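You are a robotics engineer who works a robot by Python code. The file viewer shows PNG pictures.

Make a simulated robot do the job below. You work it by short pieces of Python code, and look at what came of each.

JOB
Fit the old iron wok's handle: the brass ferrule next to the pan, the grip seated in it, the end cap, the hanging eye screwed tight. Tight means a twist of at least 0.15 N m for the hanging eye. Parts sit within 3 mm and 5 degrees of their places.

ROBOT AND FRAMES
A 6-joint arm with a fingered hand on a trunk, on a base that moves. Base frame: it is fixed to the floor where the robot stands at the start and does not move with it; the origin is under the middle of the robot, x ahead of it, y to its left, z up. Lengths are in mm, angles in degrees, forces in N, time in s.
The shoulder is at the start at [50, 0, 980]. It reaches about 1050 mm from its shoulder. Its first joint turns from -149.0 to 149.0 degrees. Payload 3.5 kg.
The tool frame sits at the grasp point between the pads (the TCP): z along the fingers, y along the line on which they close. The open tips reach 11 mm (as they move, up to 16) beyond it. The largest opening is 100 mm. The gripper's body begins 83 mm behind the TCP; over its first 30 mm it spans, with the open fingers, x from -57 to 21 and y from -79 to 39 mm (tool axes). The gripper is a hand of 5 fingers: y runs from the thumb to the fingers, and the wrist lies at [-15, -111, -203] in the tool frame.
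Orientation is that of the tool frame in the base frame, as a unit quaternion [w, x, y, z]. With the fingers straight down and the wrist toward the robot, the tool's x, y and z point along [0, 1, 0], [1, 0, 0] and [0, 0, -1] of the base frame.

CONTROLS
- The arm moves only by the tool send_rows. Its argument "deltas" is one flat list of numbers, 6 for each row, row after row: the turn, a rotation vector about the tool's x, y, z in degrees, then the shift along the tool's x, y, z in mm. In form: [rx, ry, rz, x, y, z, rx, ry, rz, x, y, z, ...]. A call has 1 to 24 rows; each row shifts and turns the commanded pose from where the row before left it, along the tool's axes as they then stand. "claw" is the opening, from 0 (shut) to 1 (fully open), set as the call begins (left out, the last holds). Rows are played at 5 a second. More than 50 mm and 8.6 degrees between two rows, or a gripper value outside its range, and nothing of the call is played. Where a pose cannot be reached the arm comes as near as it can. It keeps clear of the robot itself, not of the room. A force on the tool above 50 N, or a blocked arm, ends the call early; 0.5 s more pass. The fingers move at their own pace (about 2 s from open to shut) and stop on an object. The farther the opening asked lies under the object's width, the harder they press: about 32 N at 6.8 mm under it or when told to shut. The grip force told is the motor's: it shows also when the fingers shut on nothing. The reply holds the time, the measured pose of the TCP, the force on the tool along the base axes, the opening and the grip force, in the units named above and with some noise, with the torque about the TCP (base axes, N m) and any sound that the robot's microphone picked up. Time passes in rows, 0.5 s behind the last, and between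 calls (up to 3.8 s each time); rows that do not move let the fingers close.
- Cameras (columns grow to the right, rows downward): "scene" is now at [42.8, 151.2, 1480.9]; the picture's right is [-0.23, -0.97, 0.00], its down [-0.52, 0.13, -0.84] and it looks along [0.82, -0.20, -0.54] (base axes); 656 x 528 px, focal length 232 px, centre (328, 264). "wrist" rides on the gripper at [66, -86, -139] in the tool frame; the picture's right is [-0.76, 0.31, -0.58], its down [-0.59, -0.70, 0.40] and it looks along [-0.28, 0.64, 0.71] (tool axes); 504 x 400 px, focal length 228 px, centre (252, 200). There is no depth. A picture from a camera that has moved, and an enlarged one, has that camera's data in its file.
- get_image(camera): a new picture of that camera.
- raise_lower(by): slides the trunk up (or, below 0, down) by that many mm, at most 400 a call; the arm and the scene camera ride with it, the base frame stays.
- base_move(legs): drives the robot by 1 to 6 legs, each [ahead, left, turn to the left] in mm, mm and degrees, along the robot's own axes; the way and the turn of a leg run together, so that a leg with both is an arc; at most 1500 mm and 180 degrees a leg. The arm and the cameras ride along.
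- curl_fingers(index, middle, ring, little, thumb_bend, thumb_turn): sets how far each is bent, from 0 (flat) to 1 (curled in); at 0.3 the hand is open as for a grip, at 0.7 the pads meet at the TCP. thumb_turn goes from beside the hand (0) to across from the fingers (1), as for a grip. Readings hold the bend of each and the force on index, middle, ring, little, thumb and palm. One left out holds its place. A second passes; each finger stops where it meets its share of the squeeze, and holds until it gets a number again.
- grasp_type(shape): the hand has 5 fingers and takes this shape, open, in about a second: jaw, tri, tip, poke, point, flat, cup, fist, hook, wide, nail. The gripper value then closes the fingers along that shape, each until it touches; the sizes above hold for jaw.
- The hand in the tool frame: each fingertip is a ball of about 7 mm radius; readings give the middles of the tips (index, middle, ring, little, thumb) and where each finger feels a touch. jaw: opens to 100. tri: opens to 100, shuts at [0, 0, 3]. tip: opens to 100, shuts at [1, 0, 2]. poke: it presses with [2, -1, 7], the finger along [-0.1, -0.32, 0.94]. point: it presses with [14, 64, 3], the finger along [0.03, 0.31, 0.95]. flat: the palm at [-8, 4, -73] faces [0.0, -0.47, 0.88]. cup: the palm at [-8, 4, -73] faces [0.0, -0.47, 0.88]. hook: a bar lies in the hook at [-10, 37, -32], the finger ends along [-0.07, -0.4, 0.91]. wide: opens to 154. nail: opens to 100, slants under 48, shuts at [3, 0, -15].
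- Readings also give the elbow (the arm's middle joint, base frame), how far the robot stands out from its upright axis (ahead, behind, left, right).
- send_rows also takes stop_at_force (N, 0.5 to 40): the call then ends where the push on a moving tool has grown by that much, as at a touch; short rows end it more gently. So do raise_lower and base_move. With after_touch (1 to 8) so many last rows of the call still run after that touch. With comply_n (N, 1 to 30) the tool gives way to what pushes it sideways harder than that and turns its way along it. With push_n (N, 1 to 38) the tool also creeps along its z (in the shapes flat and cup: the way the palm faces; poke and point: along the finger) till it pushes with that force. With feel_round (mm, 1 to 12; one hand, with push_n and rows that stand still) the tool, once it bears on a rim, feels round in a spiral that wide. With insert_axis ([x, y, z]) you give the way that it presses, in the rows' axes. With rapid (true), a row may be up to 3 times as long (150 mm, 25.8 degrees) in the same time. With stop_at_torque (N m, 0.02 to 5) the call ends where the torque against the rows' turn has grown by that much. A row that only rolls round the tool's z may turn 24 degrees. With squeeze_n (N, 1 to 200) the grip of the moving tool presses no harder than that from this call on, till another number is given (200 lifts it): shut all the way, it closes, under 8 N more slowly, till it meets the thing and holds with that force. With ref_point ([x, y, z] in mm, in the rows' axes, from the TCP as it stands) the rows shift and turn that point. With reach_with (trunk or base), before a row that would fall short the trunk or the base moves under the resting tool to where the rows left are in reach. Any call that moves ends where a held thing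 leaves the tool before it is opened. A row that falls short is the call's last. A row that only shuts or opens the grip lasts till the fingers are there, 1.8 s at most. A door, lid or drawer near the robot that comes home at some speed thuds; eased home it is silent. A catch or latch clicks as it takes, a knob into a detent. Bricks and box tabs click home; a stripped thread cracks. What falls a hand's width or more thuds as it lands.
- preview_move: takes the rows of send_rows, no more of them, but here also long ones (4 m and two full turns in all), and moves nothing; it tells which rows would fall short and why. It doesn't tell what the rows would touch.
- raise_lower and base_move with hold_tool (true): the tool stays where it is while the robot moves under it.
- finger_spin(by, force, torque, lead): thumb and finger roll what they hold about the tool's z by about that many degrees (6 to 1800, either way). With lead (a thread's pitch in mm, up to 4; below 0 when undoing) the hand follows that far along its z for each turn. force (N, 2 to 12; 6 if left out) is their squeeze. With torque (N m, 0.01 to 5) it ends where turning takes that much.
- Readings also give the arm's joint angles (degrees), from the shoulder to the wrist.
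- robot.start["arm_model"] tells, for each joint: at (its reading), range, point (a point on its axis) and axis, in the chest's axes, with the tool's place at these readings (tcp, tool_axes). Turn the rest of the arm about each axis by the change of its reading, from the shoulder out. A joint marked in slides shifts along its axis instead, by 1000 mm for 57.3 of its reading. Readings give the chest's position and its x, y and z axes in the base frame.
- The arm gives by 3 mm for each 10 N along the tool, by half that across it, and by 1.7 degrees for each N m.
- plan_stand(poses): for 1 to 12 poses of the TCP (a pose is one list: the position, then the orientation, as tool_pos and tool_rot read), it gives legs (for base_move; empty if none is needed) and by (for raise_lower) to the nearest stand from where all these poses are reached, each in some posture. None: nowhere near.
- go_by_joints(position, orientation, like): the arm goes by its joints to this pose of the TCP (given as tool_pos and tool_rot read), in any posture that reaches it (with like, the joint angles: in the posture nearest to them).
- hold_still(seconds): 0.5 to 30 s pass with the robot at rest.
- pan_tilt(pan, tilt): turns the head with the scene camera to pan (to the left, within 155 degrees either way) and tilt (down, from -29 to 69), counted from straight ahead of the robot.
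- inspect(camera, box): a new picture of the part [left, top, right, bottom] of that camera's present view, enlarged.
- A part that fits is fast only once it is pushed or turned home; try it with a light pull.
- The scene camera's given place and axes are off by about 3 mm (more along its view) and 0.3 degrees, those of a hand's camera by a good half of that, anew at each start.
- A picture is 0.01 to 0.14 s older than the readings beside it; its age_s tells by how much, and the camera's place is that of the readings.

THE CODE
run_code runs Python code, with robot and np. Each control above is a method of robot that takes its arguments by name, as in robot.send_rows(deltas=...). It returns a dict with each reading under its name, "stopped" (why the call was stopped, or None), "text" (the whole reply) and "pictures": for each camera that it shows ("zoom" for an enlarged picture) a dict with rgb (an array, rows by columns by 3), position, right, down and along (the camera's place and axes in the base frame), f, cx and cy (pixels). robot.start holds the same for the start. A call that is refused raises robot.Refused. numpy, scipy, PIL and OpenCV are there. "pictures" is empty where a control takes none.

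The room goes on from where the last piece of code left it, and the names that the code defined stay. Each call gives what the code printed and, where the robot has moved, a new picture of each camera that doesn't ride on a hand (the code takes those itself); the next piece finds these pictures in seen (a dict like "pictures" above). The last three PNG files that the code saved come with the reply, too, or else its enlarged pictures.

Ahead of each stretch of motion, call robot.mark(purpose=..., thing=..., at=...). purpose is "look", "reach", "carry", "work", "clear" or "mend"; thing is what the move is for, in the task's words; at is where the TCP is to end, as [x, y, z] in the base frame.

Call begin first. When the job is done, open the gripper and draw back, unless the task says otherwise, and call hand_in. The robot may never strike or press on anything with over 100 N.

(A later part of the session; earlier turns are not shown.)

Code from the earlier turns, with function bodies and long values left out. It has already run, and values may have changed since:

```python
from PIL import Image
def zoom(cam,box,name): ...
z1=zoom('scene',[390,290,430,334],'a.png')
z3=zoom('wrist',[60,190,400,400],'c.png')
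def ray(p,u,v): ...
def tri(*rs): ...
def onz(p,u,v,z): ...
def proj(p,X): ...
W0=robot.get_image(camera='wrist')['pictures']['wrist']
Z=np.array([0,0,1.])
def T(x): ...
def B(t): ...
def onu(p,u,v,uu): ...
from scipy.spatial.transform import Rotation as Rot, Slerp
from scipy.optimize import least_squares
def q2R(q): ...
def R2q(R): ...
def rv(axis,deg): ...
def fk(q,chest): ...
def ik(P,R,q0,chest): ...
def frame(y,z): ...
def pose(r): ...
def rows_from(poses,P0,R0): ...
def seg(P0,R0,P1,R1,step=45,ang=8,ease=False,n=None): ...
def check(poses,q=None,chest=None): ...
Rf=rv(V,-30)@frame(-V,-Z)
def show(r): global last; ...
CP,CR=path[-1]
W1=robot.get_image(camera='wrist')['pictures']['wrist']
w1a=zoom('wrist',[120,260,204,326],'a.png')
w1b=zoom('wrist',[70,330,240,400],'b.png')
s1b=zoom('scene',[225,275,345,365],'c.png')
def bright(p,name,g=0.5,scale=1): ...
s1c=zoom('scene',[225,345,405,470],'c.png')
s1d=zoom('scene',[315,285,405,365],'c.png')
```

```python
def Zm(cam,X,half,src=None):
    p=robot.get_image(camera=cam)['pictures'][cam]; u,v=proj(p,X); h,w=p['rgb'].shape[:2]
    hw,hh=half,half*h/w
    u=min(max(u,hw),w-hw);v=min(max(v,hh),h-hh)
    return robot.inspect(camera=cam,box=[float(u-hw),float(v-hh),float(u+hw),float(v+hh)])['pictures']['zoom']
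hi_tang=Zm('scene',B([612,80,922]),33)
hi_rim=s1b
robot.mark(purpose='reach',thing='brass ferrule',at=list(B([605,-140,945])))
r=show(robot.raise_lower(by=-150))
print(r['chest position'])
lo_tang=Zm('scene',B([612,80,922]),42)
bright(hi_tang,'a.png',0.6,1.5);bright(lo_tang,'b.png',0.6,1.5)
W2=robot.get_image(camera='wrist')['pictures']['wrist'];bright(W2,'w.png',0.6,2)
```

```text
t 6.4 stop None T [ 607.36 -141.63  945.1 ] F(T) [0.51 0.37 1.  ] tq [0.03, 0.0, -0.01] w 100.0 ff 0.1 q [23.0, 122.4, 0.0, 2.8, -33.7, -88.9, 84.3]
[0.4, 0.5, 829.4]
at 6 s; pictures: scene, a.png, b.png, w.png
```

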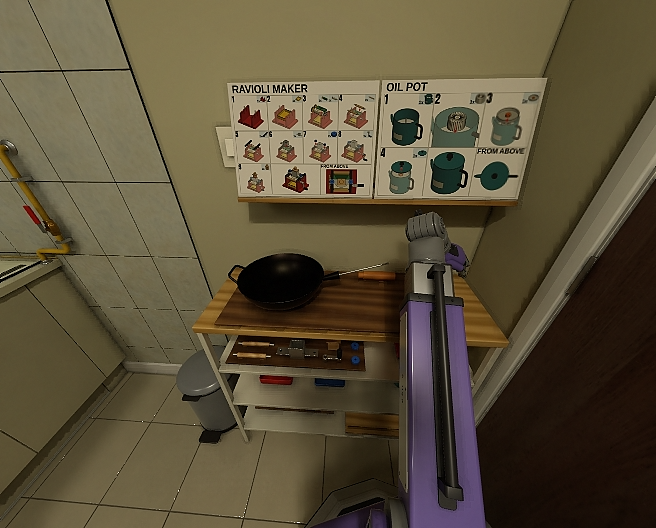

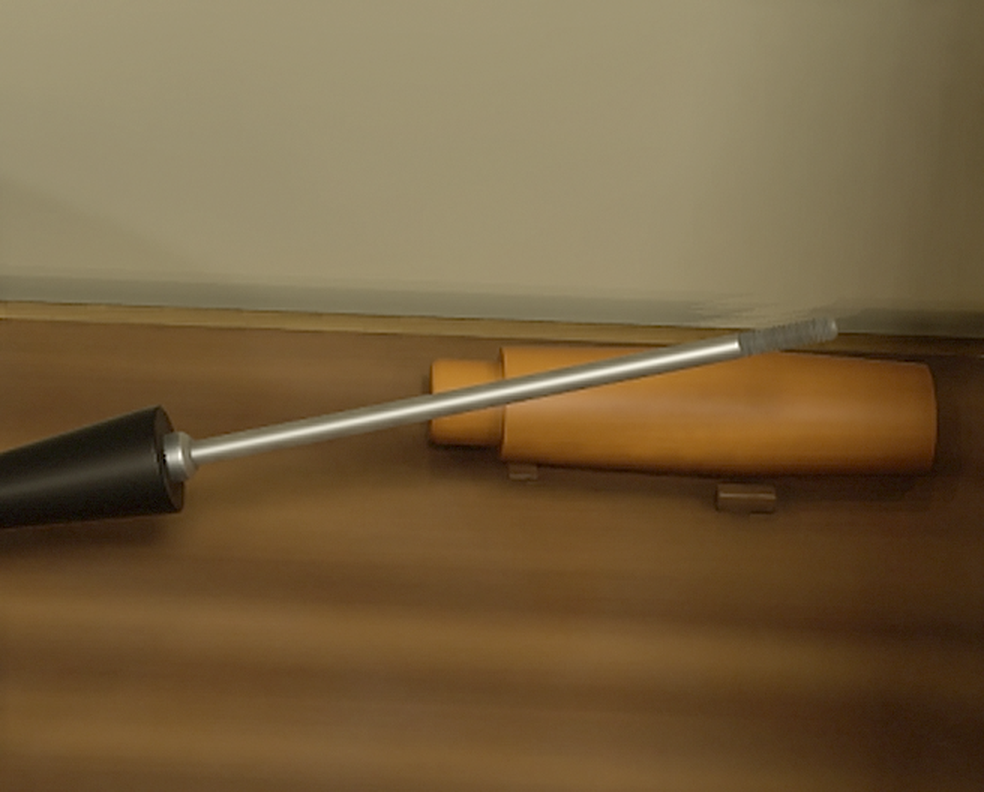

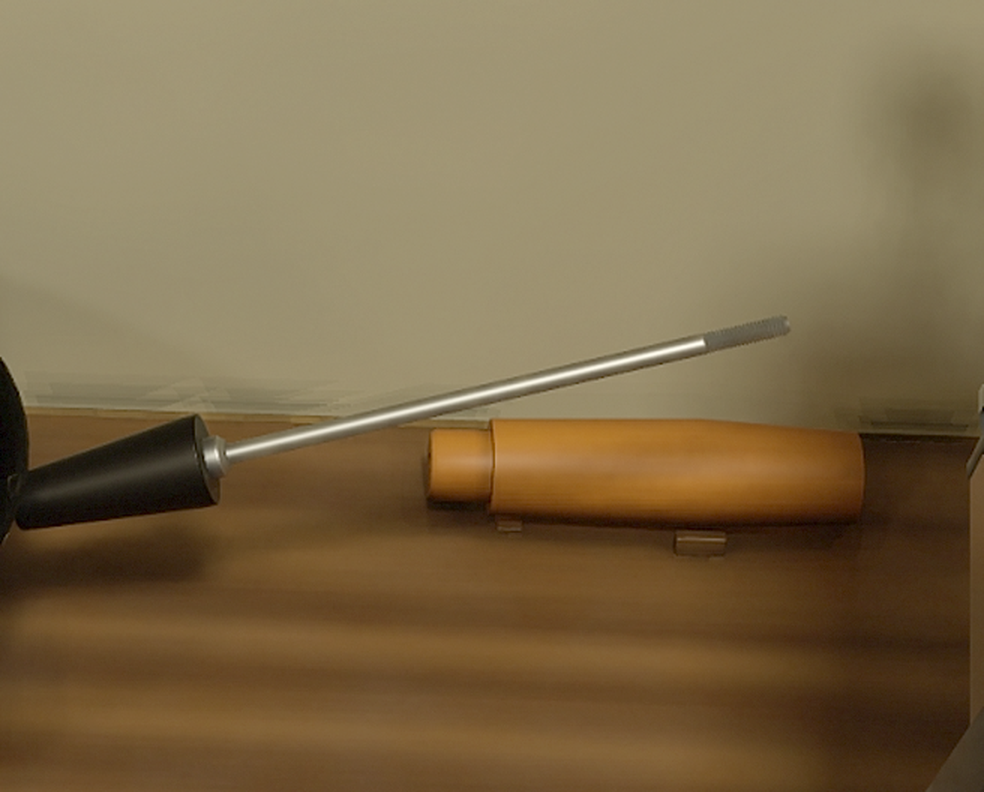

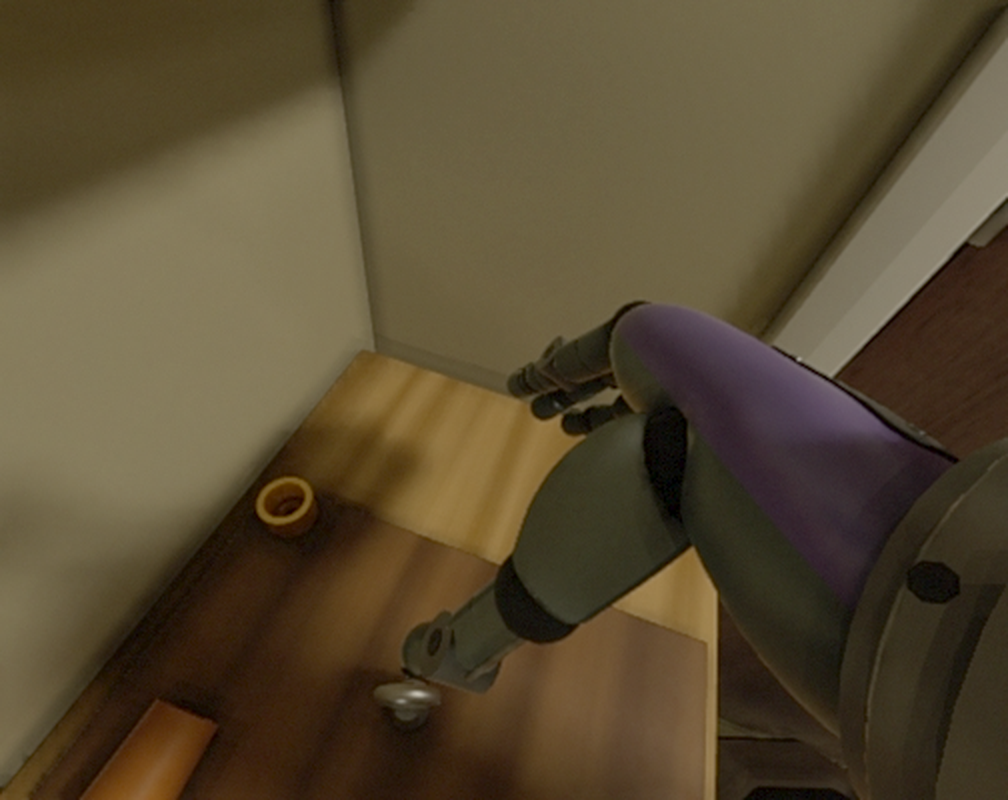

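```python
k=1/1.5
def tt(*rs):
    x,e=tri(*rs); return T(x),np.round(e,2)
print('tip',tt(ray(hi_tang,835*k,327*k),ray(lo_tang,789*k,324*k)))
print('thread',tt(ray(hi_tang,740*k,345.5*k),ray(lo_tang,706*k,342.5*k)))
print('base',tt(ray(hi_tang,194*k,453*k),ray(lo_tang,227*k,454.5*k)))
print('tenon',tt(ray(hi_tang,433*k,402*k),ray(lo_tang,430*k,465*k)))
w2f=Zm('wrist',B([746,-163,815]),42);bright(w2f,'a.png',0.6,2)
w2e=Zm('wrist',B([630,-91,825]),42);bright(w2e,'b.png',0.6,2)
S2=robot.get_image(camera='scene')['pictures']['scene']
s2b=zoom('scene',[215,240,345,320],'c.png');bright(s2b,'c.png',0.5,1.5)
ps=[robot.get_image(camera='wrist')['pictures']['wrist'] for i in range(4)]
for p in ps: print(p['position'],p['along'].round(4).tolist())
print(r.keys())
```

```text
tip (array([611.06,   4.24, 948.49]), array([0.52, 0.52]))
thread (array([610.31,  25.22, 942.37]), array([0.49, 0.49]))
base (array([612.86, 150.19, 899.06]), array([0.77, 0.77]))
tenon (array([711.87,  84.58, 828.27]), array([0.87, 0.87]))
[ 551.4 -228.7 1099.2] [-0.0791, -0.6451, -0.7599]
[ 551.4 -228.7 1099.2] [-0.0791, -0.6451, -0.7599]
[ 551.4 -228.7 1099.2] [-0.0791, -0.6451, -0.7599]
[ 551.4 -228.7 1099.2] [-0.0791, -0.6451, -0.7599]
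dict_keys(['stopped', 'text', 'time', 'tool_pos', 'tool_rot', 'wrist_force', 'torque', 'grip_width', 'finger_force', 'shape', 'bend', 'finger forces', 'fingertips', 'joint angles', 'elbow', 'trunk travel left (down, up)', 'robot x, y, heading', 'stands out', 'chest position', 'chest axes', 'head pan, tilt', 'pictures'])
at 6 s; pictures: a.png, b.png, c.png
```

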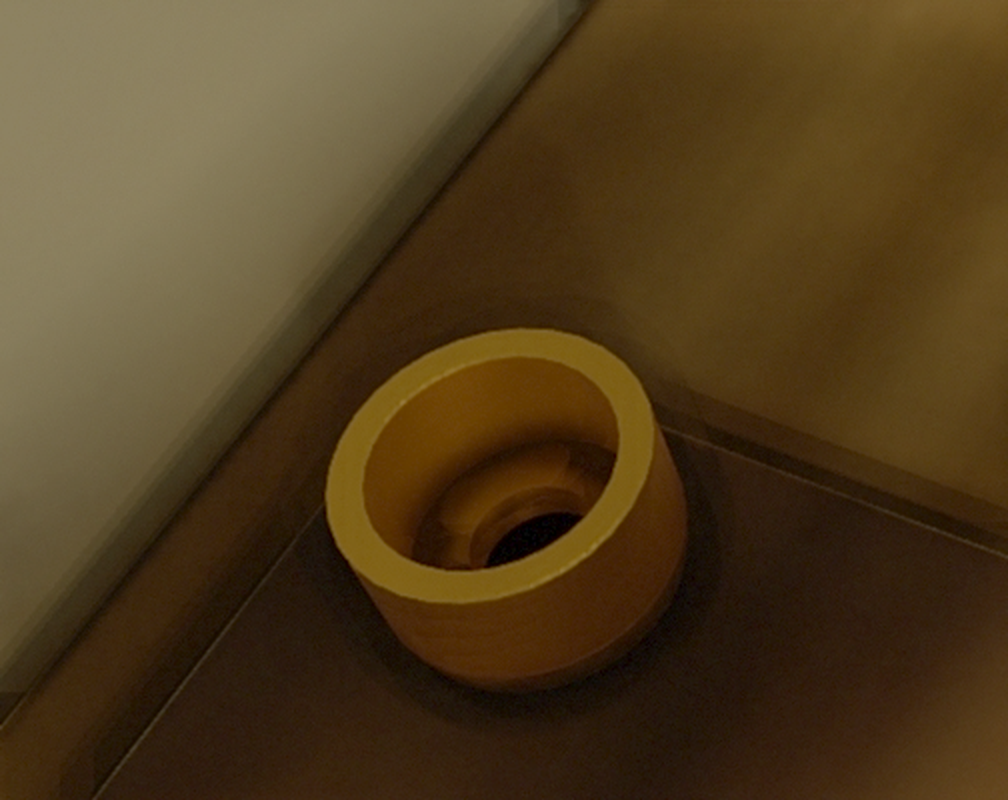

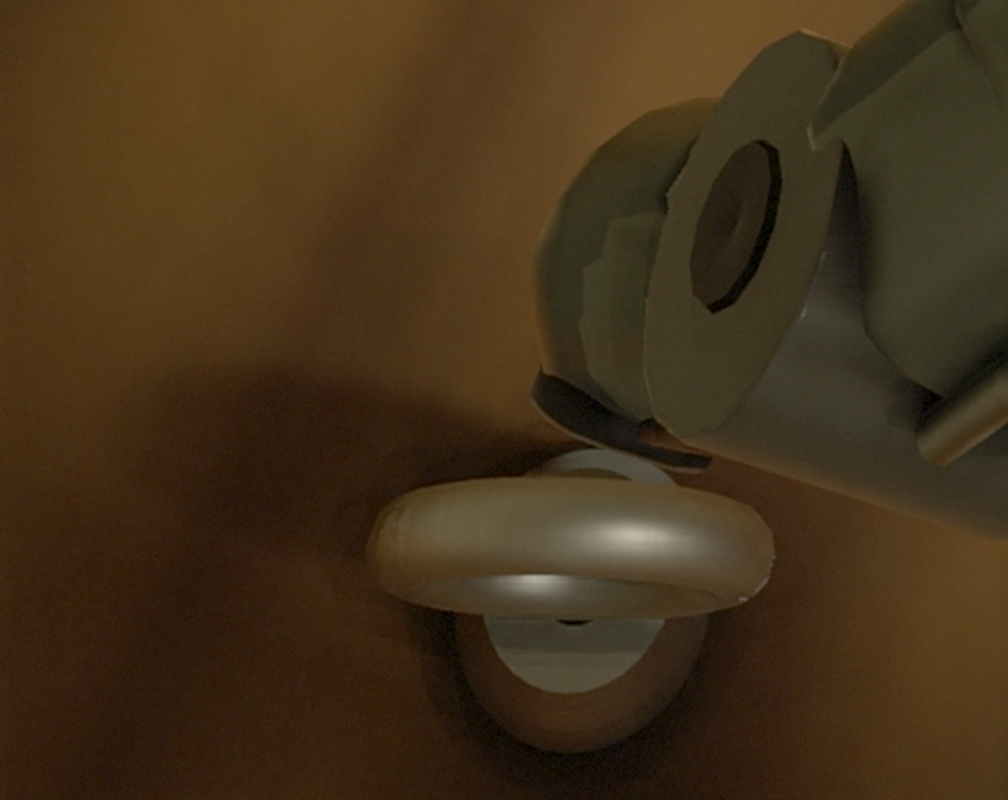

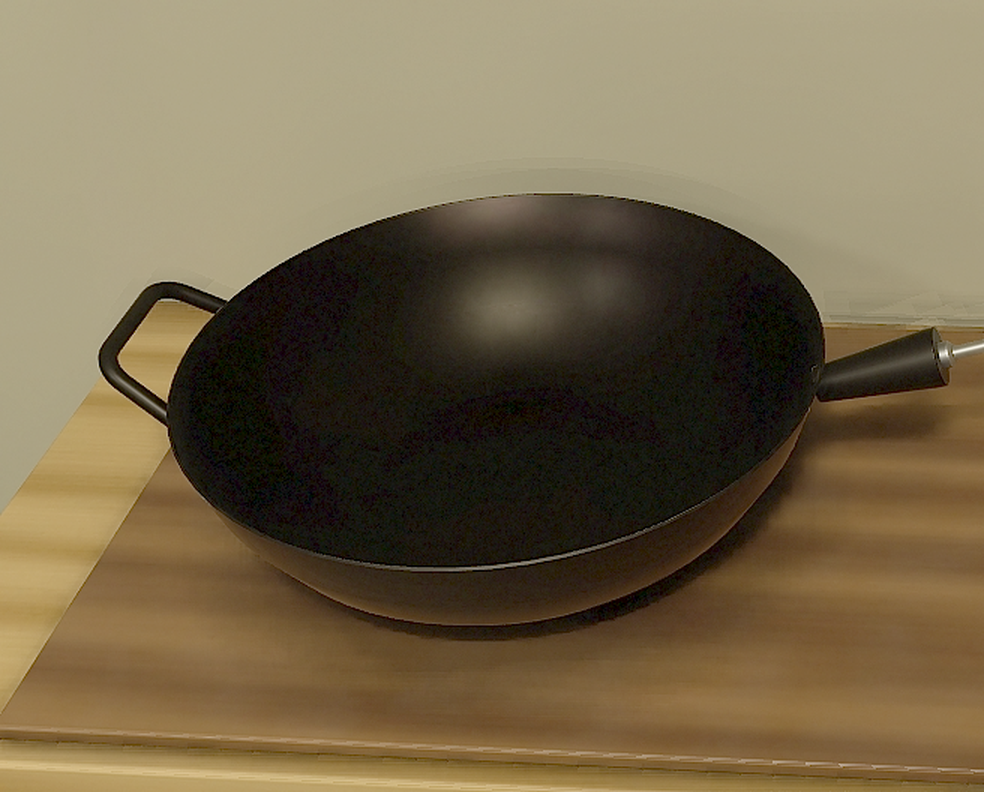

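```python
import cv2
def circ_res(p,pts,C,n,rad):
    out=[]
    for u,v in pts:
        o,d=ray(p,u,v); X=o+d*((C-o)@n)/(d@n); out.append(np.linalg.norm(X-C)-rad)
    return out
o2=np.array([(326,498),(520,328),(654,432),(465,602),(385,385),(612,352),(610,530),(360,570)])/2
i2=np.array([(363,490),(520,357),(620,437),(465,571)])/2
o1=np.array([(203,198),(268,136),(316,180),(250,245)])
oz=np.array([(510,222),(575,186),(654,240),(590,277)])/1.5
def f(x,views):
    C=B(x[:3]); return np.concatenate([circ_res(p,pts,C,Z,x[3+j]) for p,pts,j in views])
for views in ([(w2f,o2,0),(w2f,i2,1),(w1a,o1,0)],[(w2f,o2,0),(w2f,i2,1),(z1,oz,0)],[(w2f,o2,0),(w2f,i2,1),(w1a,o1,0),(z1,oz,0)]):
    s=least_squares(f,[746,-163,822,16,12],args=(views,)); print(s.x,np.abs(s.fun).max())
def draw(p,name,circles=(),pts=(),lines=(),g=0.6,sc=2):
    im=((p['rgb']/255.)**g*255).astype('uint8'); im=cv2.resize(im,None,fx=sc,fy=sc,interpolation=cv2.INTER_CUBIC)
    for C,n,rad in circles:
        n=np.array(n,float);n/=np.linalg.norm(n);a=np.cross(n,[0.3,0.5,0.81]);a/=np.linalg.norm(a);b=np.cross(n,a)
        for t in np.linspace(0,2*np.pi,48,endpoint=False):
            u,v=proj(p,C+rad*(a*np.cos(t)+b*np.sin(t)))*sc; cv2.circle(im,(int(round(u)),int(round(v))),1,(0,255,0),-1)
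    for X in pts:
        u,v=proj(p,X)*sc; cv2.drawMarker(im,(int(round(u)),int(round(v))),(255,0,0),cv2.MARKER_CROSS,12,1)
    for X,Y in lines:
        u,v=proj(p,X)*sc;u2,v2=proj(p,Y)*sc; cv2.line(im,(int(u),int(v)),(int(u2),int(v2)),(0,255,255),1)
    Image.fromarray(im).save(name)
x=s.x
draw(w2f,'a.png',[(B(x[:3]),Z,x[3]),(B(x[:3]),Z,x[4]),(B([x[0],x[1],x[2]-22]),Z,x[3])])
print('board corner',tt(ray(w1a,236,128),ray(w2f,455/2,350/2)))
```

```text
[ 732.84 -149.7   834.01   15.27   11.99] 0.22479516135671673
[ 729.67 -149.1   839.68   15.28   11.78] 4.825541484900183
[ 730.26 -149.18  839.12   15.25   11.81] 5.0448920061751465
board corner (array([ 758.43, -169.1 ,  807.88]), array([0.04, 0.04]))
at 6 s; pictures: a.png
```

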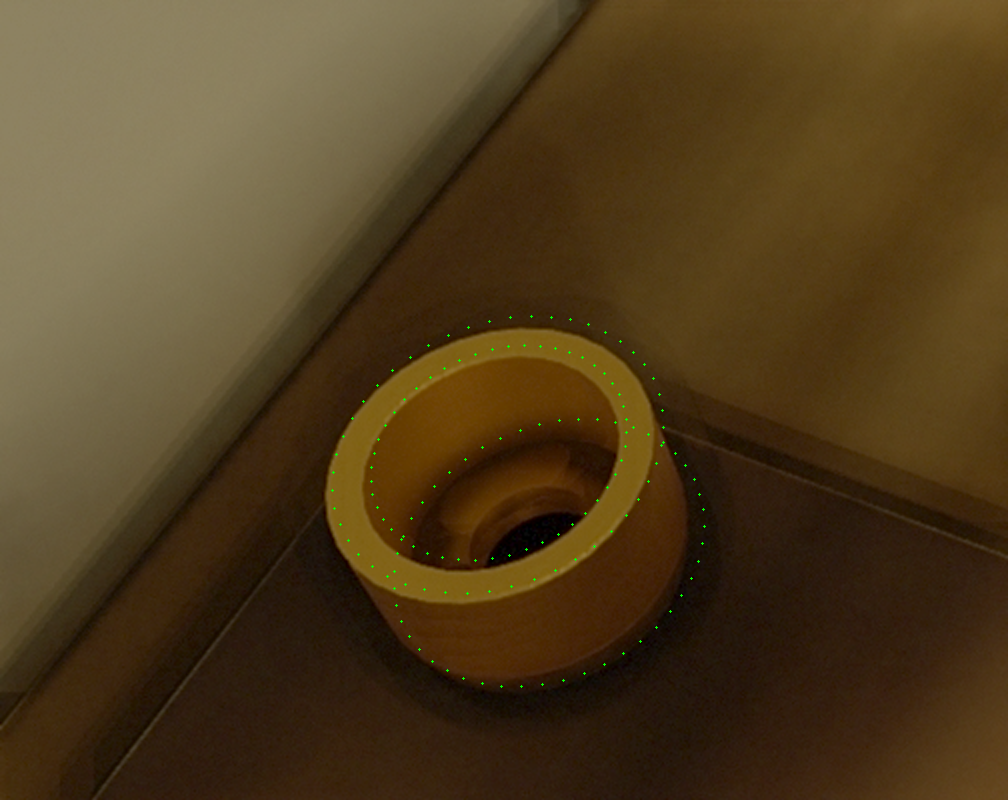

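```python
r=show(robot.grasp_type(shape='tip'))
print(r['bend'],r['fingertips'])
W3=robot.get_image(camera='wrist')['pictures']['wrist']
P,R=pose(r)
draw(W3,'w.png',pts=[P+R@np.array(t) for t in r['fingertips']])
s3=Zm('scene',P+R@[0,0,-60],60);draw(s3,'a.png',pts=[P+R@np.array(t) for t in r['fingertips']],sc=1.5)
```

```text
t 7.3 stop None T [ 608.27 -141.87  944.1 ] F(T) [ 0.38  0.12 -0.7 ] tq [0.0, 0.01, 0.01] w 99.6 ff 0.0 q [23.0, 122.3, 0.0, 2.8, -33.7, -88.8, 84.4]
[0.3, 0.87, 0.91, 0.9, 0.29, 0.98] [[0.5, 54.8, -1.0], [-9.4, -8.1, -25.1], [-24.1, -15.1, -36.5], [-35.9, -13.0, -39.7], [0.2, -57.7, 3.3]]
at 7 s; pictures: scene, w.png, a.png
```

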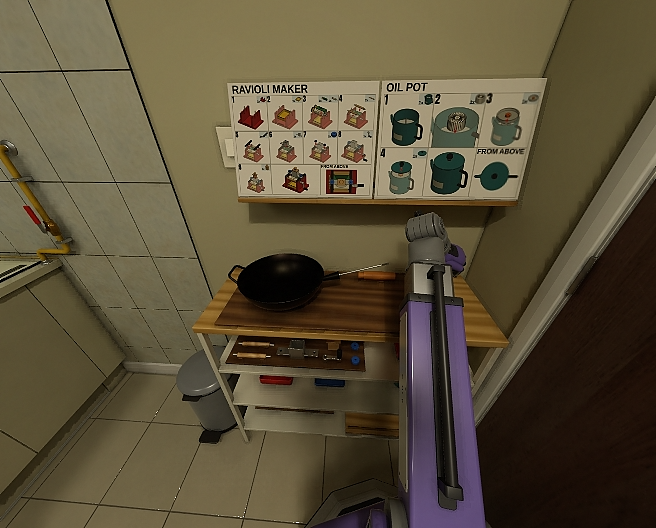

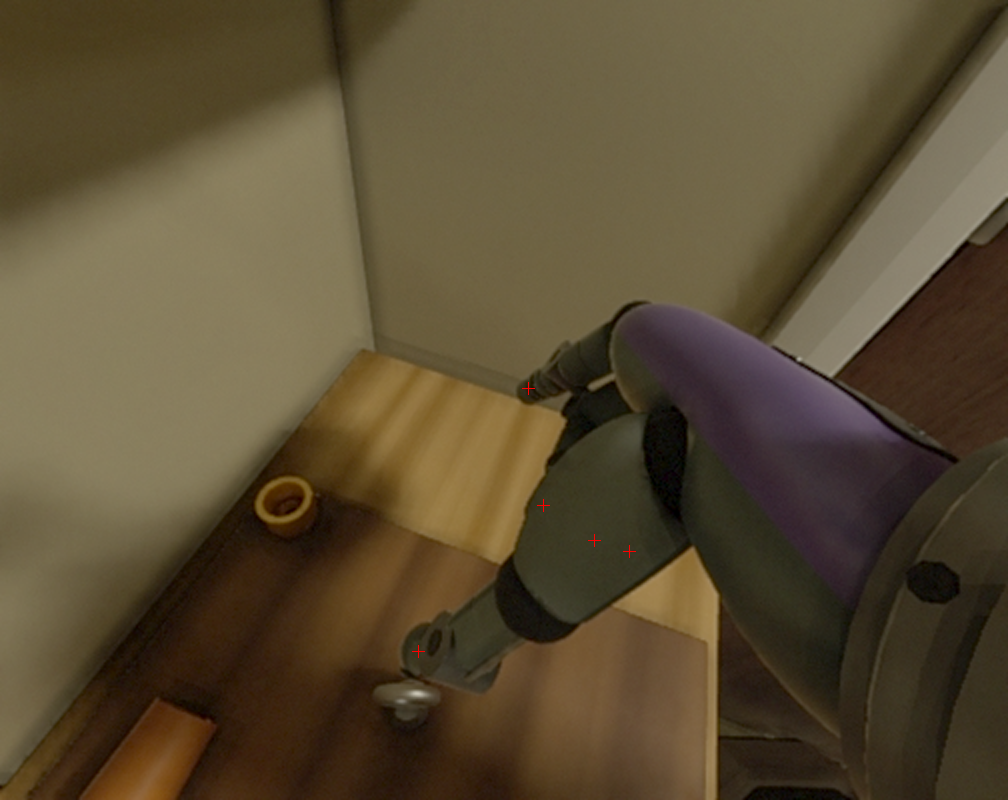

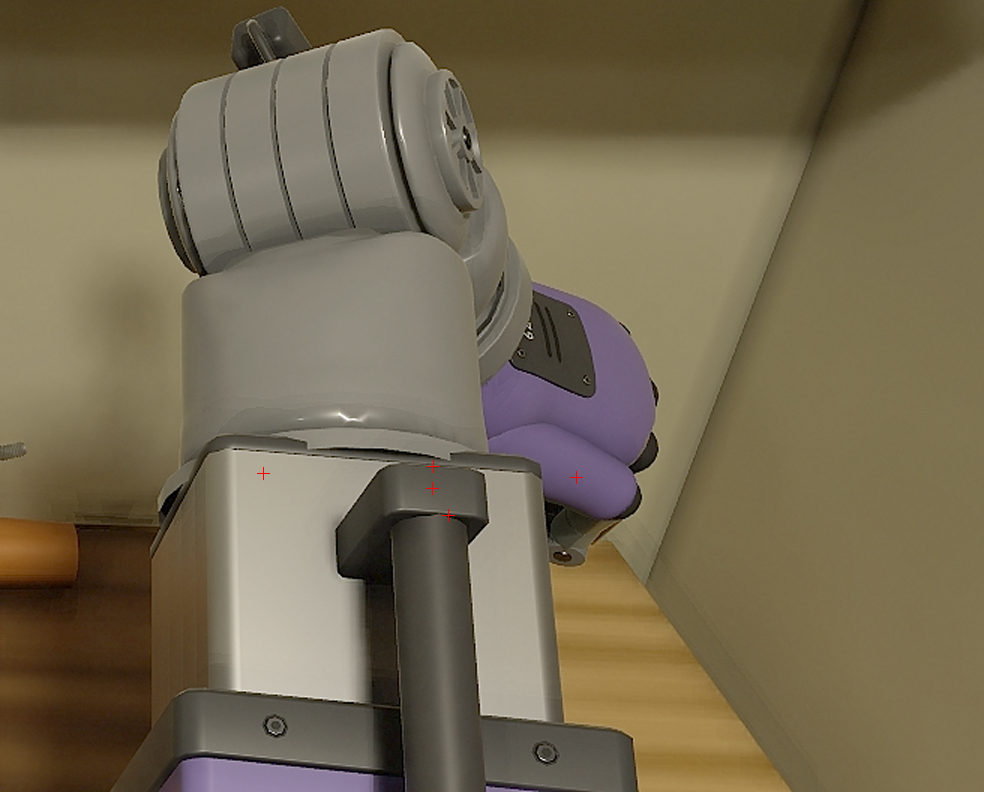

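```python
from scipy.interpolate import CubicSpline, PchipInterpolator
def curve(keys,step=30,ang=7,n=None):
    Ps=np.array([k[0] for k in keys]);Rs=Rot.from_matrix(np.array([k[1] for k in keys]))
    d=[max(np.linalg.norm(Ps[i+1]-Ps[i])/step,np.degrees((Rs[i].inv()*Rs[i+1]).magnitude())/ang,1e-3) for i in range(len(keys)-1)]
    s=np.r_[0,np.cumsum(d)]; n=n or max(1,int(np.ceil(s[-1])))
    f=PchipInterpolator(s,np.array([T(p) for p in Ps])) if len(keys)>2 else (lambda t: T(Ps[0]+(Ps[1]-Ps[0])*t/s[-1]))
    sl=Slerp(s,Rs)
    return [(B(f(t)),sl(min(t,s[-1])).as_matrix()) for t in np.linspace(0,s[-1],n+1)[1:]]
def go(path,**kw):
    global CP,CR
    r=show(robot.send_rows(deltas=rows_from(path,CP,CR),**kw))
    if r['stopped'] is None: CP,CR=path[-1]
    else: CP,CR=pose(r)
    P,R=pose(r); print('  cmd-meas',T(CP-P),np.round(Rot.from_matrix(R.T@CR).as_rotvec(degrees=True),2))
    return r
CP=CP-150*Z
print(T(CP))
FG=B([732.8,-149.7,828])
pre=FG-Rf@[0,0,40]
path=curve([(CP,CR),(B([640,-146,893]),Rf),(pre,Rf)],step=22)
check(path)
robot.mark(purpose='reach',thing='brass ferrule',at=list(FG))
r=go(path,claw=0.52)
print(r['fingertips'])
P,R=pose(r)
w4=Zm('wrist',P+R@[0,0,25],70)
draw(w4,'w.png',circles=[(B([732.8,-149.7,834]),Z,15.3)],pts=[P+R@np.array(t) for t in r['fingertips']])
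W4=robot.get_image(camera='wrist')['pictures']['wrist'];bright(W4,'a.png',.6,2)
```

```text
[ 605. -140.  945.]
[ 614. -142.  925.] q [ 23. 120.   3. -34. -87.  86.] box umax 640 zmin 887 cam [ 602.  -56. 1079.] wr [ 500.  -31. 1093.] 
[ 625. -144.  908.] q [ 23. 118.   3. -34. -85.  87.] box umax 652 zmin 869 cam [ 613.  -58. 1061.] wr [ 511.  -33. 1076.] 
[ 639. -146.  894.] q [ 23. 116.   3. -34. -84.  88.] box umax 665 zmin 856 cam [ 626.  -60. 1048.] wr [ 524.  -35. 1062.] 
[ 654. -147.  884.] q [ 23. 114.   4. -34. -82.  89.] box umax 680 zmin 845 cam [ 641.  -61. 1037.] wr [ 539.  -36. 1052.] 
[ 671. -148.  874.] q [ 23. 113.   4. -35. -81.  90.] box umax 697 zmin 836 cam [ 659.  -62. 1028.] wr [ 557.  -37. 1043.] 
[ 691. -149.  867.] q [ 23. 111.   5. -35. -80.  91.] box umax 717 zmin 829 cam [ 679.  -63. 1020.] wr [ 576.  -38. 1035.] 
[ 713. -150.  863.] q [ 22. 110.   6. -35. -79.  92.] box umax 739 zmin 824 cam [ 700.  -64. 1016.] wr [ 598.  -39. 1031.] 
t 9.8 stop None T [ 715.28 -153.01  860.5 ] F(T) [ 0.77  0.55 -0.2 ] tq [0.01, -0.02, 0.0] w 51.3 ff 0.0 q [23.0, 109.8, 0.0, 6.3, -34.6, -78.4, 91.5]
  cmd-meas [-2.48  3.31  2.14] [-0.1  -0.01  0.15]
[[-1.2, 33.3, 4.6], [-9.0, -11.7, -32.1], [-23.9, -16.0, -40.4], [-34.5, -16.8, -48.1], [0.4, -34.0, 3.1]]
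at 10 s; pictures: scene, w.png, a.png
```

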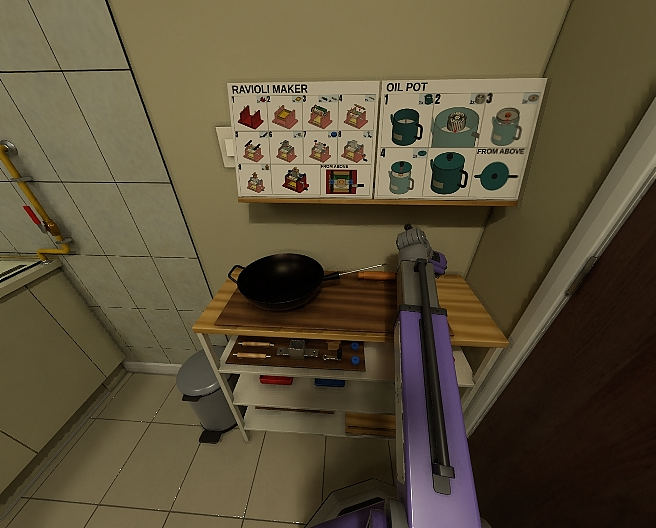

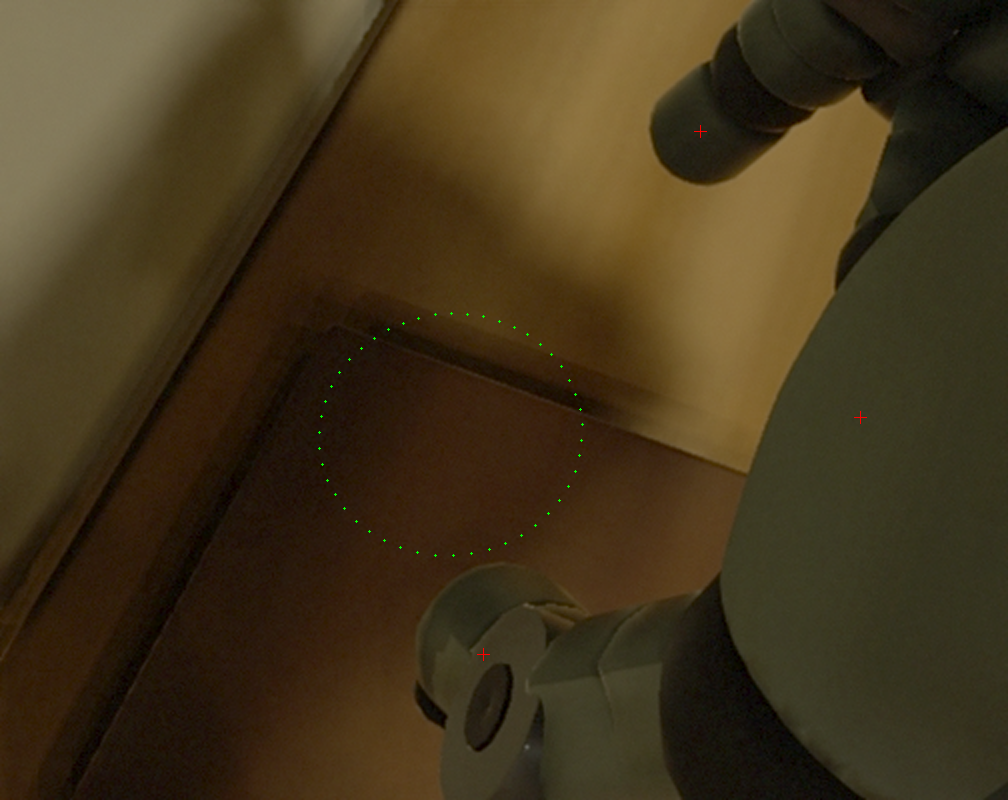

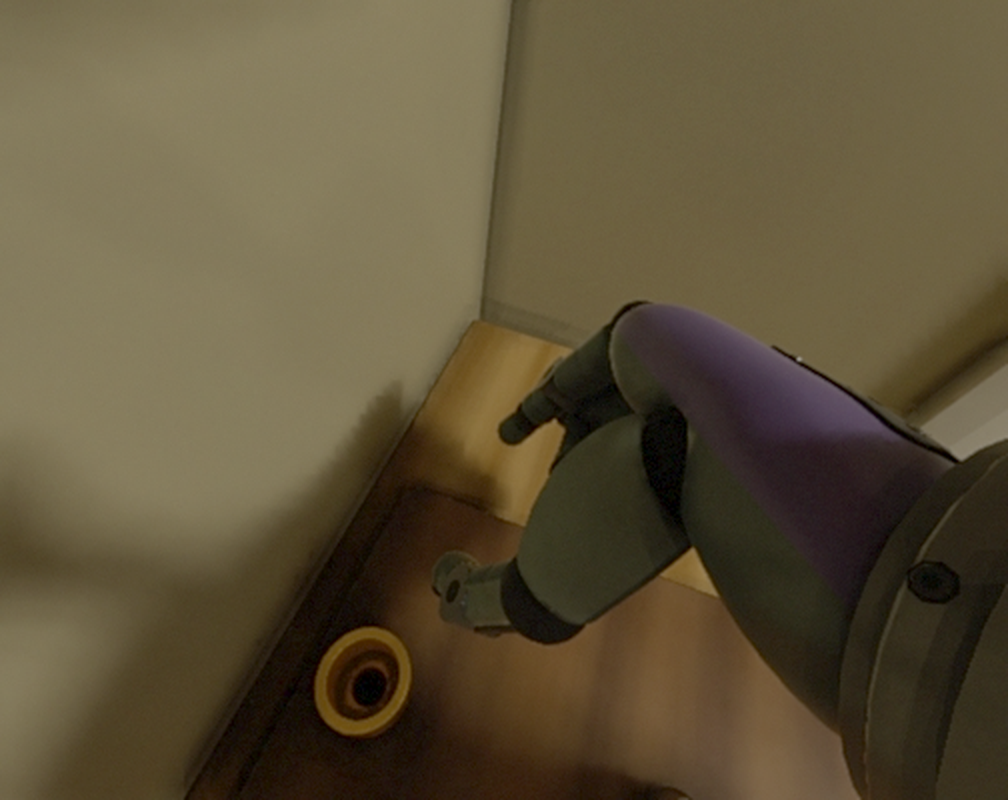

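```python
print(r['text'])
w4f=zoom('wrist',[139,305,223,372],'a.png');bright(w4f,'a.png',.6,2)
s4=zoom('scene',[320,245,410,315],'b.png');bright(s4,'b.png',.6,1.5)
print(T(onz(W4,363/2,682/2,834)))
w4g=zoom('wrist',[200,280,400,400],'c.png');bright(w4g,'c.png',.5,2)
```

```text
time: 9.8
tool_pos: [638.7, -356.5, 860.5]
tool_rot: [0.038, 0.955, -0.142, 0.256]
wrist_force: [0.9, 0.3, -0.2]
torque: [0.01, -0.02, 0.0]
grip_width: 51.3
finger_force: 0.0
shape: tip
bend: [0.48, 0.91, 0.93, 0.96, 0.48, 1.0]
finger forces: [0.0, 0.0, 0.0, 0.1, 0.0, 0.0]
fingertips: [[-1.2, 33.3, 4.6], [-9.0, -11.7, -32.1], [-23.9, -16.0, -40.4], [-34.5, -16.8, -48.1], [0.4, -34.0, 3.1]]
joint angles: [23.0, 109.8, 0.0, 6.3, -34.6, -78.4, 91.5]
elbow: [473.9, -179.6, 995.0]
joints allow a turn about the tool's z of: [70.0, -220.0]
trunk travel left (down, up): [-325.0, 385.0]
robot x, y, heading: [1.5, 0.4, 0.2]
stands out: [668.0, 310.0, 310.0, 399.0]
chest position: [0.6, 0.4, 829.6]
chest axes: [[1.0, 0.0, -0.0006], [0.0, 1.0, -0.0001], [0.0006, 0.0001, 1.0]]
head pan, tilt: [-13.6, 32.5]
[733.38 -84.8  834.  ]
at 10 s; pictures: a.png, b.png, c.png
```

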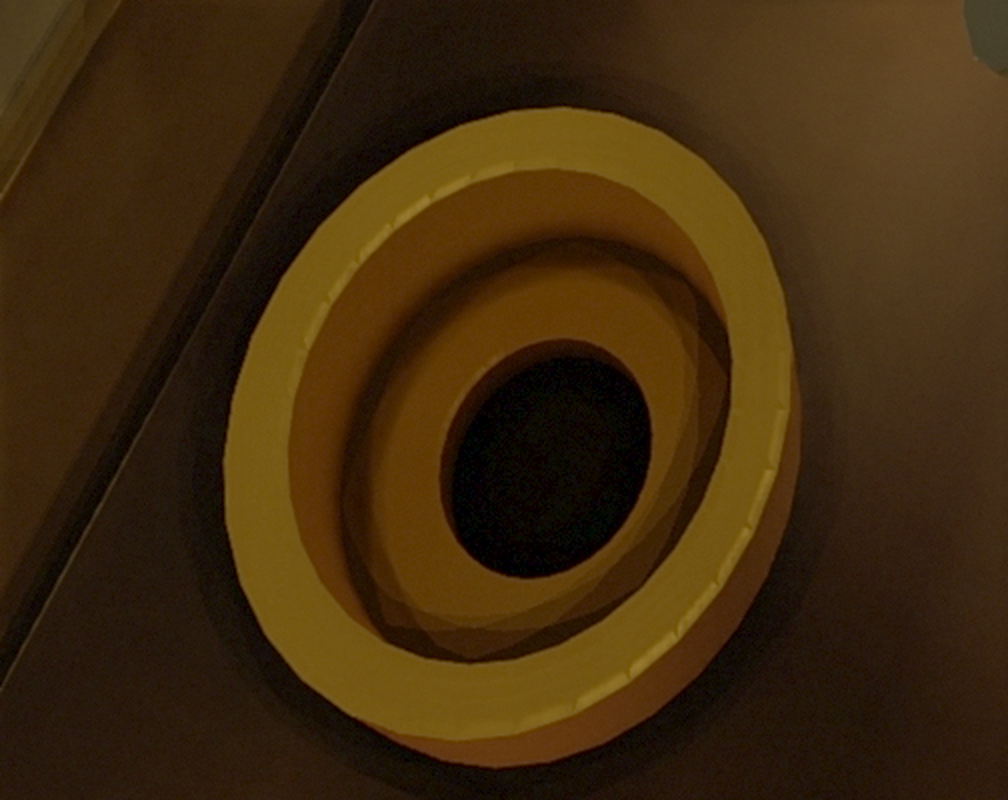

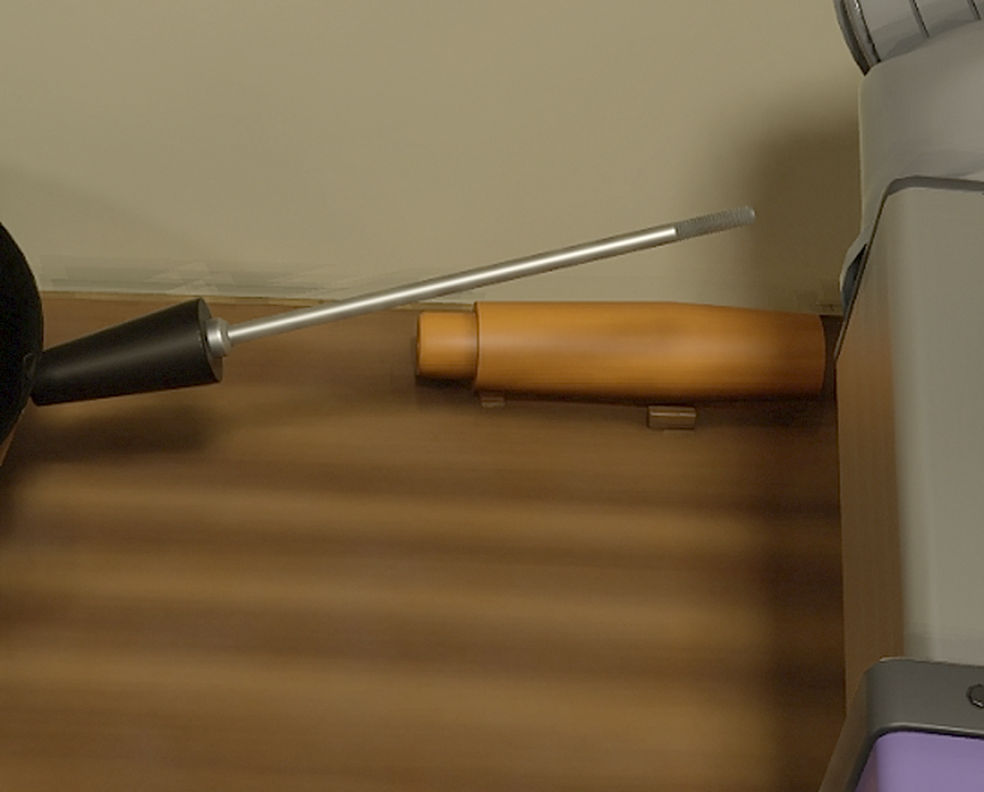

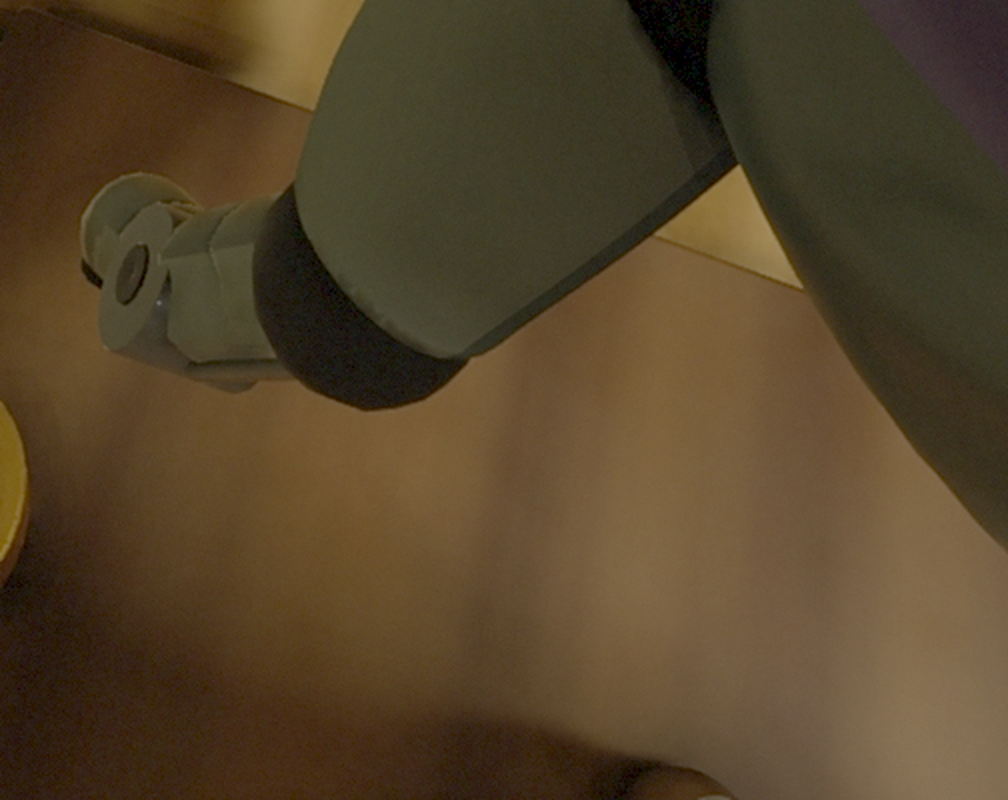

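```python
def camR(p): return np.stack([p['right'],p['down'],p['along']],1)
for p,rr in ((W0,robot.start),(W4,r)):
    P,R=pose(rr); print(R.T@(p['position']-P),(R.T@camR(p)).round(4).tolist())
o4=np.array([(224,475),(560,107),(791,375),(470,739),(335,217),(720,170),(700,605),(280,660)])/2
i4=np.array([(289,450),(540,168),(731,380),(470,662)])/2
s=least_squares(lambda x:np.r_[circ_res(w4f,o4,B([x[0],x[1],834]),Z,x[2]),circ_res(w4f,i4,B([x[0],x[1],834]),Z,x[3])],[733,-85,15,12]);print(s.x,np.abs(s.fun).max())
print('board corner',tt(ray(w1a,236,128),ray(w4,331/2,325/2)))
print('table corner',tt(ray(W2,362/2,351/2),ray(W4,476/2,321/2),ray(W1,188,222)))
print('wall corner',tt(ray(W2,375/2,348/2),ray(W4,482/2,318/2)))
print('grip end a',tt(ray(w1b,332/2,592/2),ray(W2,158/2,700/2)),'b',tt(ray(w1b,447/2,641/2),ray(W2,218/2,725/2)))
print('eye top',tt(ray(w1b,817/2,578/2),ray(w2e,572/2,520/2)))
for uv in ((400,0),(20,640)): print('skirt',T(onz(w4,uv[0]/2,uv[1]/2,803)))
```

```text
[  65.21  -85.5  -139.19] [[-0.7576, -0.5887, -0.2818], [0.3077, -0.703, 0.6412], [-0.5756, 0.3991, 0.7138]]
[  65.4   -84.83 -139.71] [[-0.7557, -0.5901, -0.2844], [0.3073, -0.7029, 0.6414], [-0.5783, 0.3973, 0.7125]]
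[733.83 -86.    15.17  11.88] 0.2863124799697676
board corner (array([ 758.48, -169.12,  808.44]), array([0.29, 0.29]))
table corner (array([ 775.75, -310.74,  800.46]), array([0.32, 0.71, 0.87]))
wall corner (array([ 777.09, -333.49,  784.32]), array([0.65, 0.65]))
grip end a (array([727.38, -43.69, 828.53]), array([0.17, 0.17])) b (array([697.72, -44.03, 823.18]), array([0.25, 0.25]))
eye top (array([616.78, -81.03, 863.72]), array([0.23, 0.23]))
skirt [ 776.46 -231.32  803.  ]
skirt [ 775.94 -118.55  803.  ]
at 10 s; pictures: none, as the robot has not moved
```

```python
for i in range(4):
    g=robot.get_image(camera='wrist'); print(g.get('tool_pos'),g.get('tool_rot'),g['pictures']['wrist']['position'],g['pictures']['wrist']['along'].round(4).tolist())
print(g['text'])
pv=robot.preview_move(deltas=[0,0,0,0,0,0]);print(pv['text'])
print(CP,R2q(CR))
```

```text
None None [ 650.7 -271.5 1014.2] [-0.0812, -0.6456, -0.7593]
None None [ 650.7 -271.5 1014.2] [-0.0812, -0.6456, -0.7593]
None None [ 650.7 -271.5 1014.2] [-0.0812, -0.6456, -0.7593]
None None [ 650.7 -271.5 1014.2] [-0.0812, -0.6456, -0.7593]
taken
every row is in reach
fingertips at the last pose, as now bent (base frame): [[631.0, -388.0, 859.0], [619.0, -337.0, 885.0], [604.0, -328.0, 885.0], [592.0, -325.0, 887.0], [650.0, -324.0, 860.0]]
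[ 637.31 -352.61  862.64] [np.float64(0.0384665387570043), np.float64(0.9551981434727604), np.float64(-0.14355907703245743), np.float64(0.25594457115523384)]
at 10 s; pictures: scene
```

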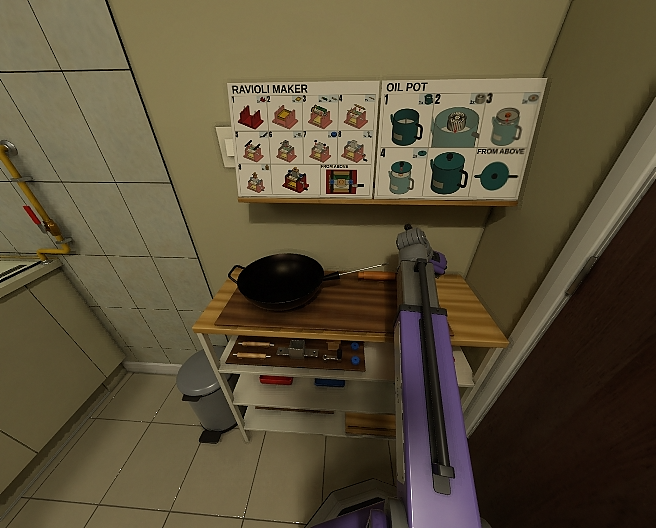

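```python
SAMP=[]
def addsamp(p,rr):
    P,R=pose(rr); SAMP.append((R.T@(p['position']-P),R.T@camR(p)))
addsamp(W0,robot.start);addsamp(W4,r)
def mount():
    return np.mean([s[0] for s in SAMP],0),Rot.from_matrix(np.array([s[1] for s in SAMP])).mean().as_matrix()
def tool_of(p):
    c,M=mount(); R=Rot.from_matrix(camR(p)@M.T).as_matrix(); return p['position']-R@c,R
def now():
    return tool_of(robot.get_image(camera='wrist')['pictures']['wrist'])
def go(path,sync=False,**kw):
    global CP,CR,WL
    r=show(robot.send_rows(deltas=rows_from(path,CP,CR),**kw))
    WL=robot.get_image(camera='wrist')['pictures']['wrist']; addsamp(WL,r); P,R=tool_of(WL)
    if r['stopped'] is None: CP,CR=path[-1]
    else: CP,CR=P,R
    print('  tool',T(P),'cmd-meas',T(CP-P),np.round(Rot.from_matrix(R.T@CR).as_rotvec(degrees=True),2))
    if sync: CP,CR=P,R
    return r
CP,CR=now();print(T(CP))
Rf2=rv(Z,50)@Rf
FG=B([733.8,-86,826])
pre=FG-Rf2@[0,0,36]
path=curve([(CP,CR),(pre,Rf2)],step=20,ang=7)
check(path+[(FG,Rf2)])
robot.mark(purpose='reach',thing='brass ferrule',at=list(FG))
r=go(path,claw=0.47)
print(r['fingertips'])
P,R=now()
w5=Zm('wrist',P+R@[0,0,25],70)
draw(w5,'w.png',circles=[(B([733.8,-86,834]),Z,15.2)],pts=[P+R@np.array(t) for t in r['fingertips']])
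bright(WL,'a.png',.6,2)
```

```text
[ 714.94 -153.37  860.77]
[ 716. -147.  860.] q [ 24. 110.   6. -31. -75.  86.] box umax 749 zmin 822 cam [ 694.  -63. 1014.] wr [ 590.  -49. 1029.] 
[ 717. -140.  860.] q [ 25. 110.   5. -27. -72.  79.] box umax 757 zmin 821 cam [ 686.  -59. 1013.] wr [ 581.  -57. 1028.] 
[ 718. -133.  859.] q [ 26. 110.   5. -22. -70.  73.] box umax 764 zmin 821 cam [ 678.  -56. 1013.] wr [ 574.  -65. 1028.] 
[ 719. -127.  859.] q [ 27. 111.   5. -17. -67.  66.] box umax 771 zmin 820 cam [ 671.  -54. 1012.] wr [ 568.  -75. 1027.] 
[ 719. -120.  859.] q [ 28. 111.   5. -11. -66.  59.] box umax 777 zmin 820 cam [ 664.  -53. 1012.] wr [ 564.  -85. 1027.] 
[ 720. -113.  858.] q [ 29. 111.   5.  -6. -65.  51.] box umax 782 zmin 820 cam [ 658.  -52. 1011.] wr [ 562.  -95. 1026.] 
[ 721. -106.  858.] q [ 30. 110.   5.   0. -64.  43.] box umax 787 zmin 819 cam [ 653.  -53. 1011.] wr [ 562. -106. 1026.] 
[ 722. -100.  857.] q [ 31. 110.   5.   6. -64.  36.] box umax 790 zmin 819 cam [ 648.  -54. 1011.] wr [ 564. -116. 1025.] 
[734. -86. 826.] q [ 29. 107.   5.   5. -61.  37.] box umax 802 zmin 787 cam [660. -40. 979.] wr [ 575. -102.  994.] 
t 11.9 stop None T [721.47 -97.96 860.1 ] F(T) [ 0.06 -0.19  0.1 ] tq [0.01, -0.02, 0.0] w 46.0 ff 0.1 q [31.3, 110.4, 0.0, 5.0, 6.5, -64.4, 35.8]
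  tool [721.49 -98.68 860.81] cmd-meas [ 0.74 -1.11 -3.63] [-0.08 -0.24 -0.03]
[[0.0, 29.5, 3.2], [-9.0, -11.7, -32.1], [-23.9, -16.0, -40.4], [-33.6, -15.4, -49.4], [0.5, -31.8, 3.5]]
at 12 s; pictures: scene, w.png, a.png
```

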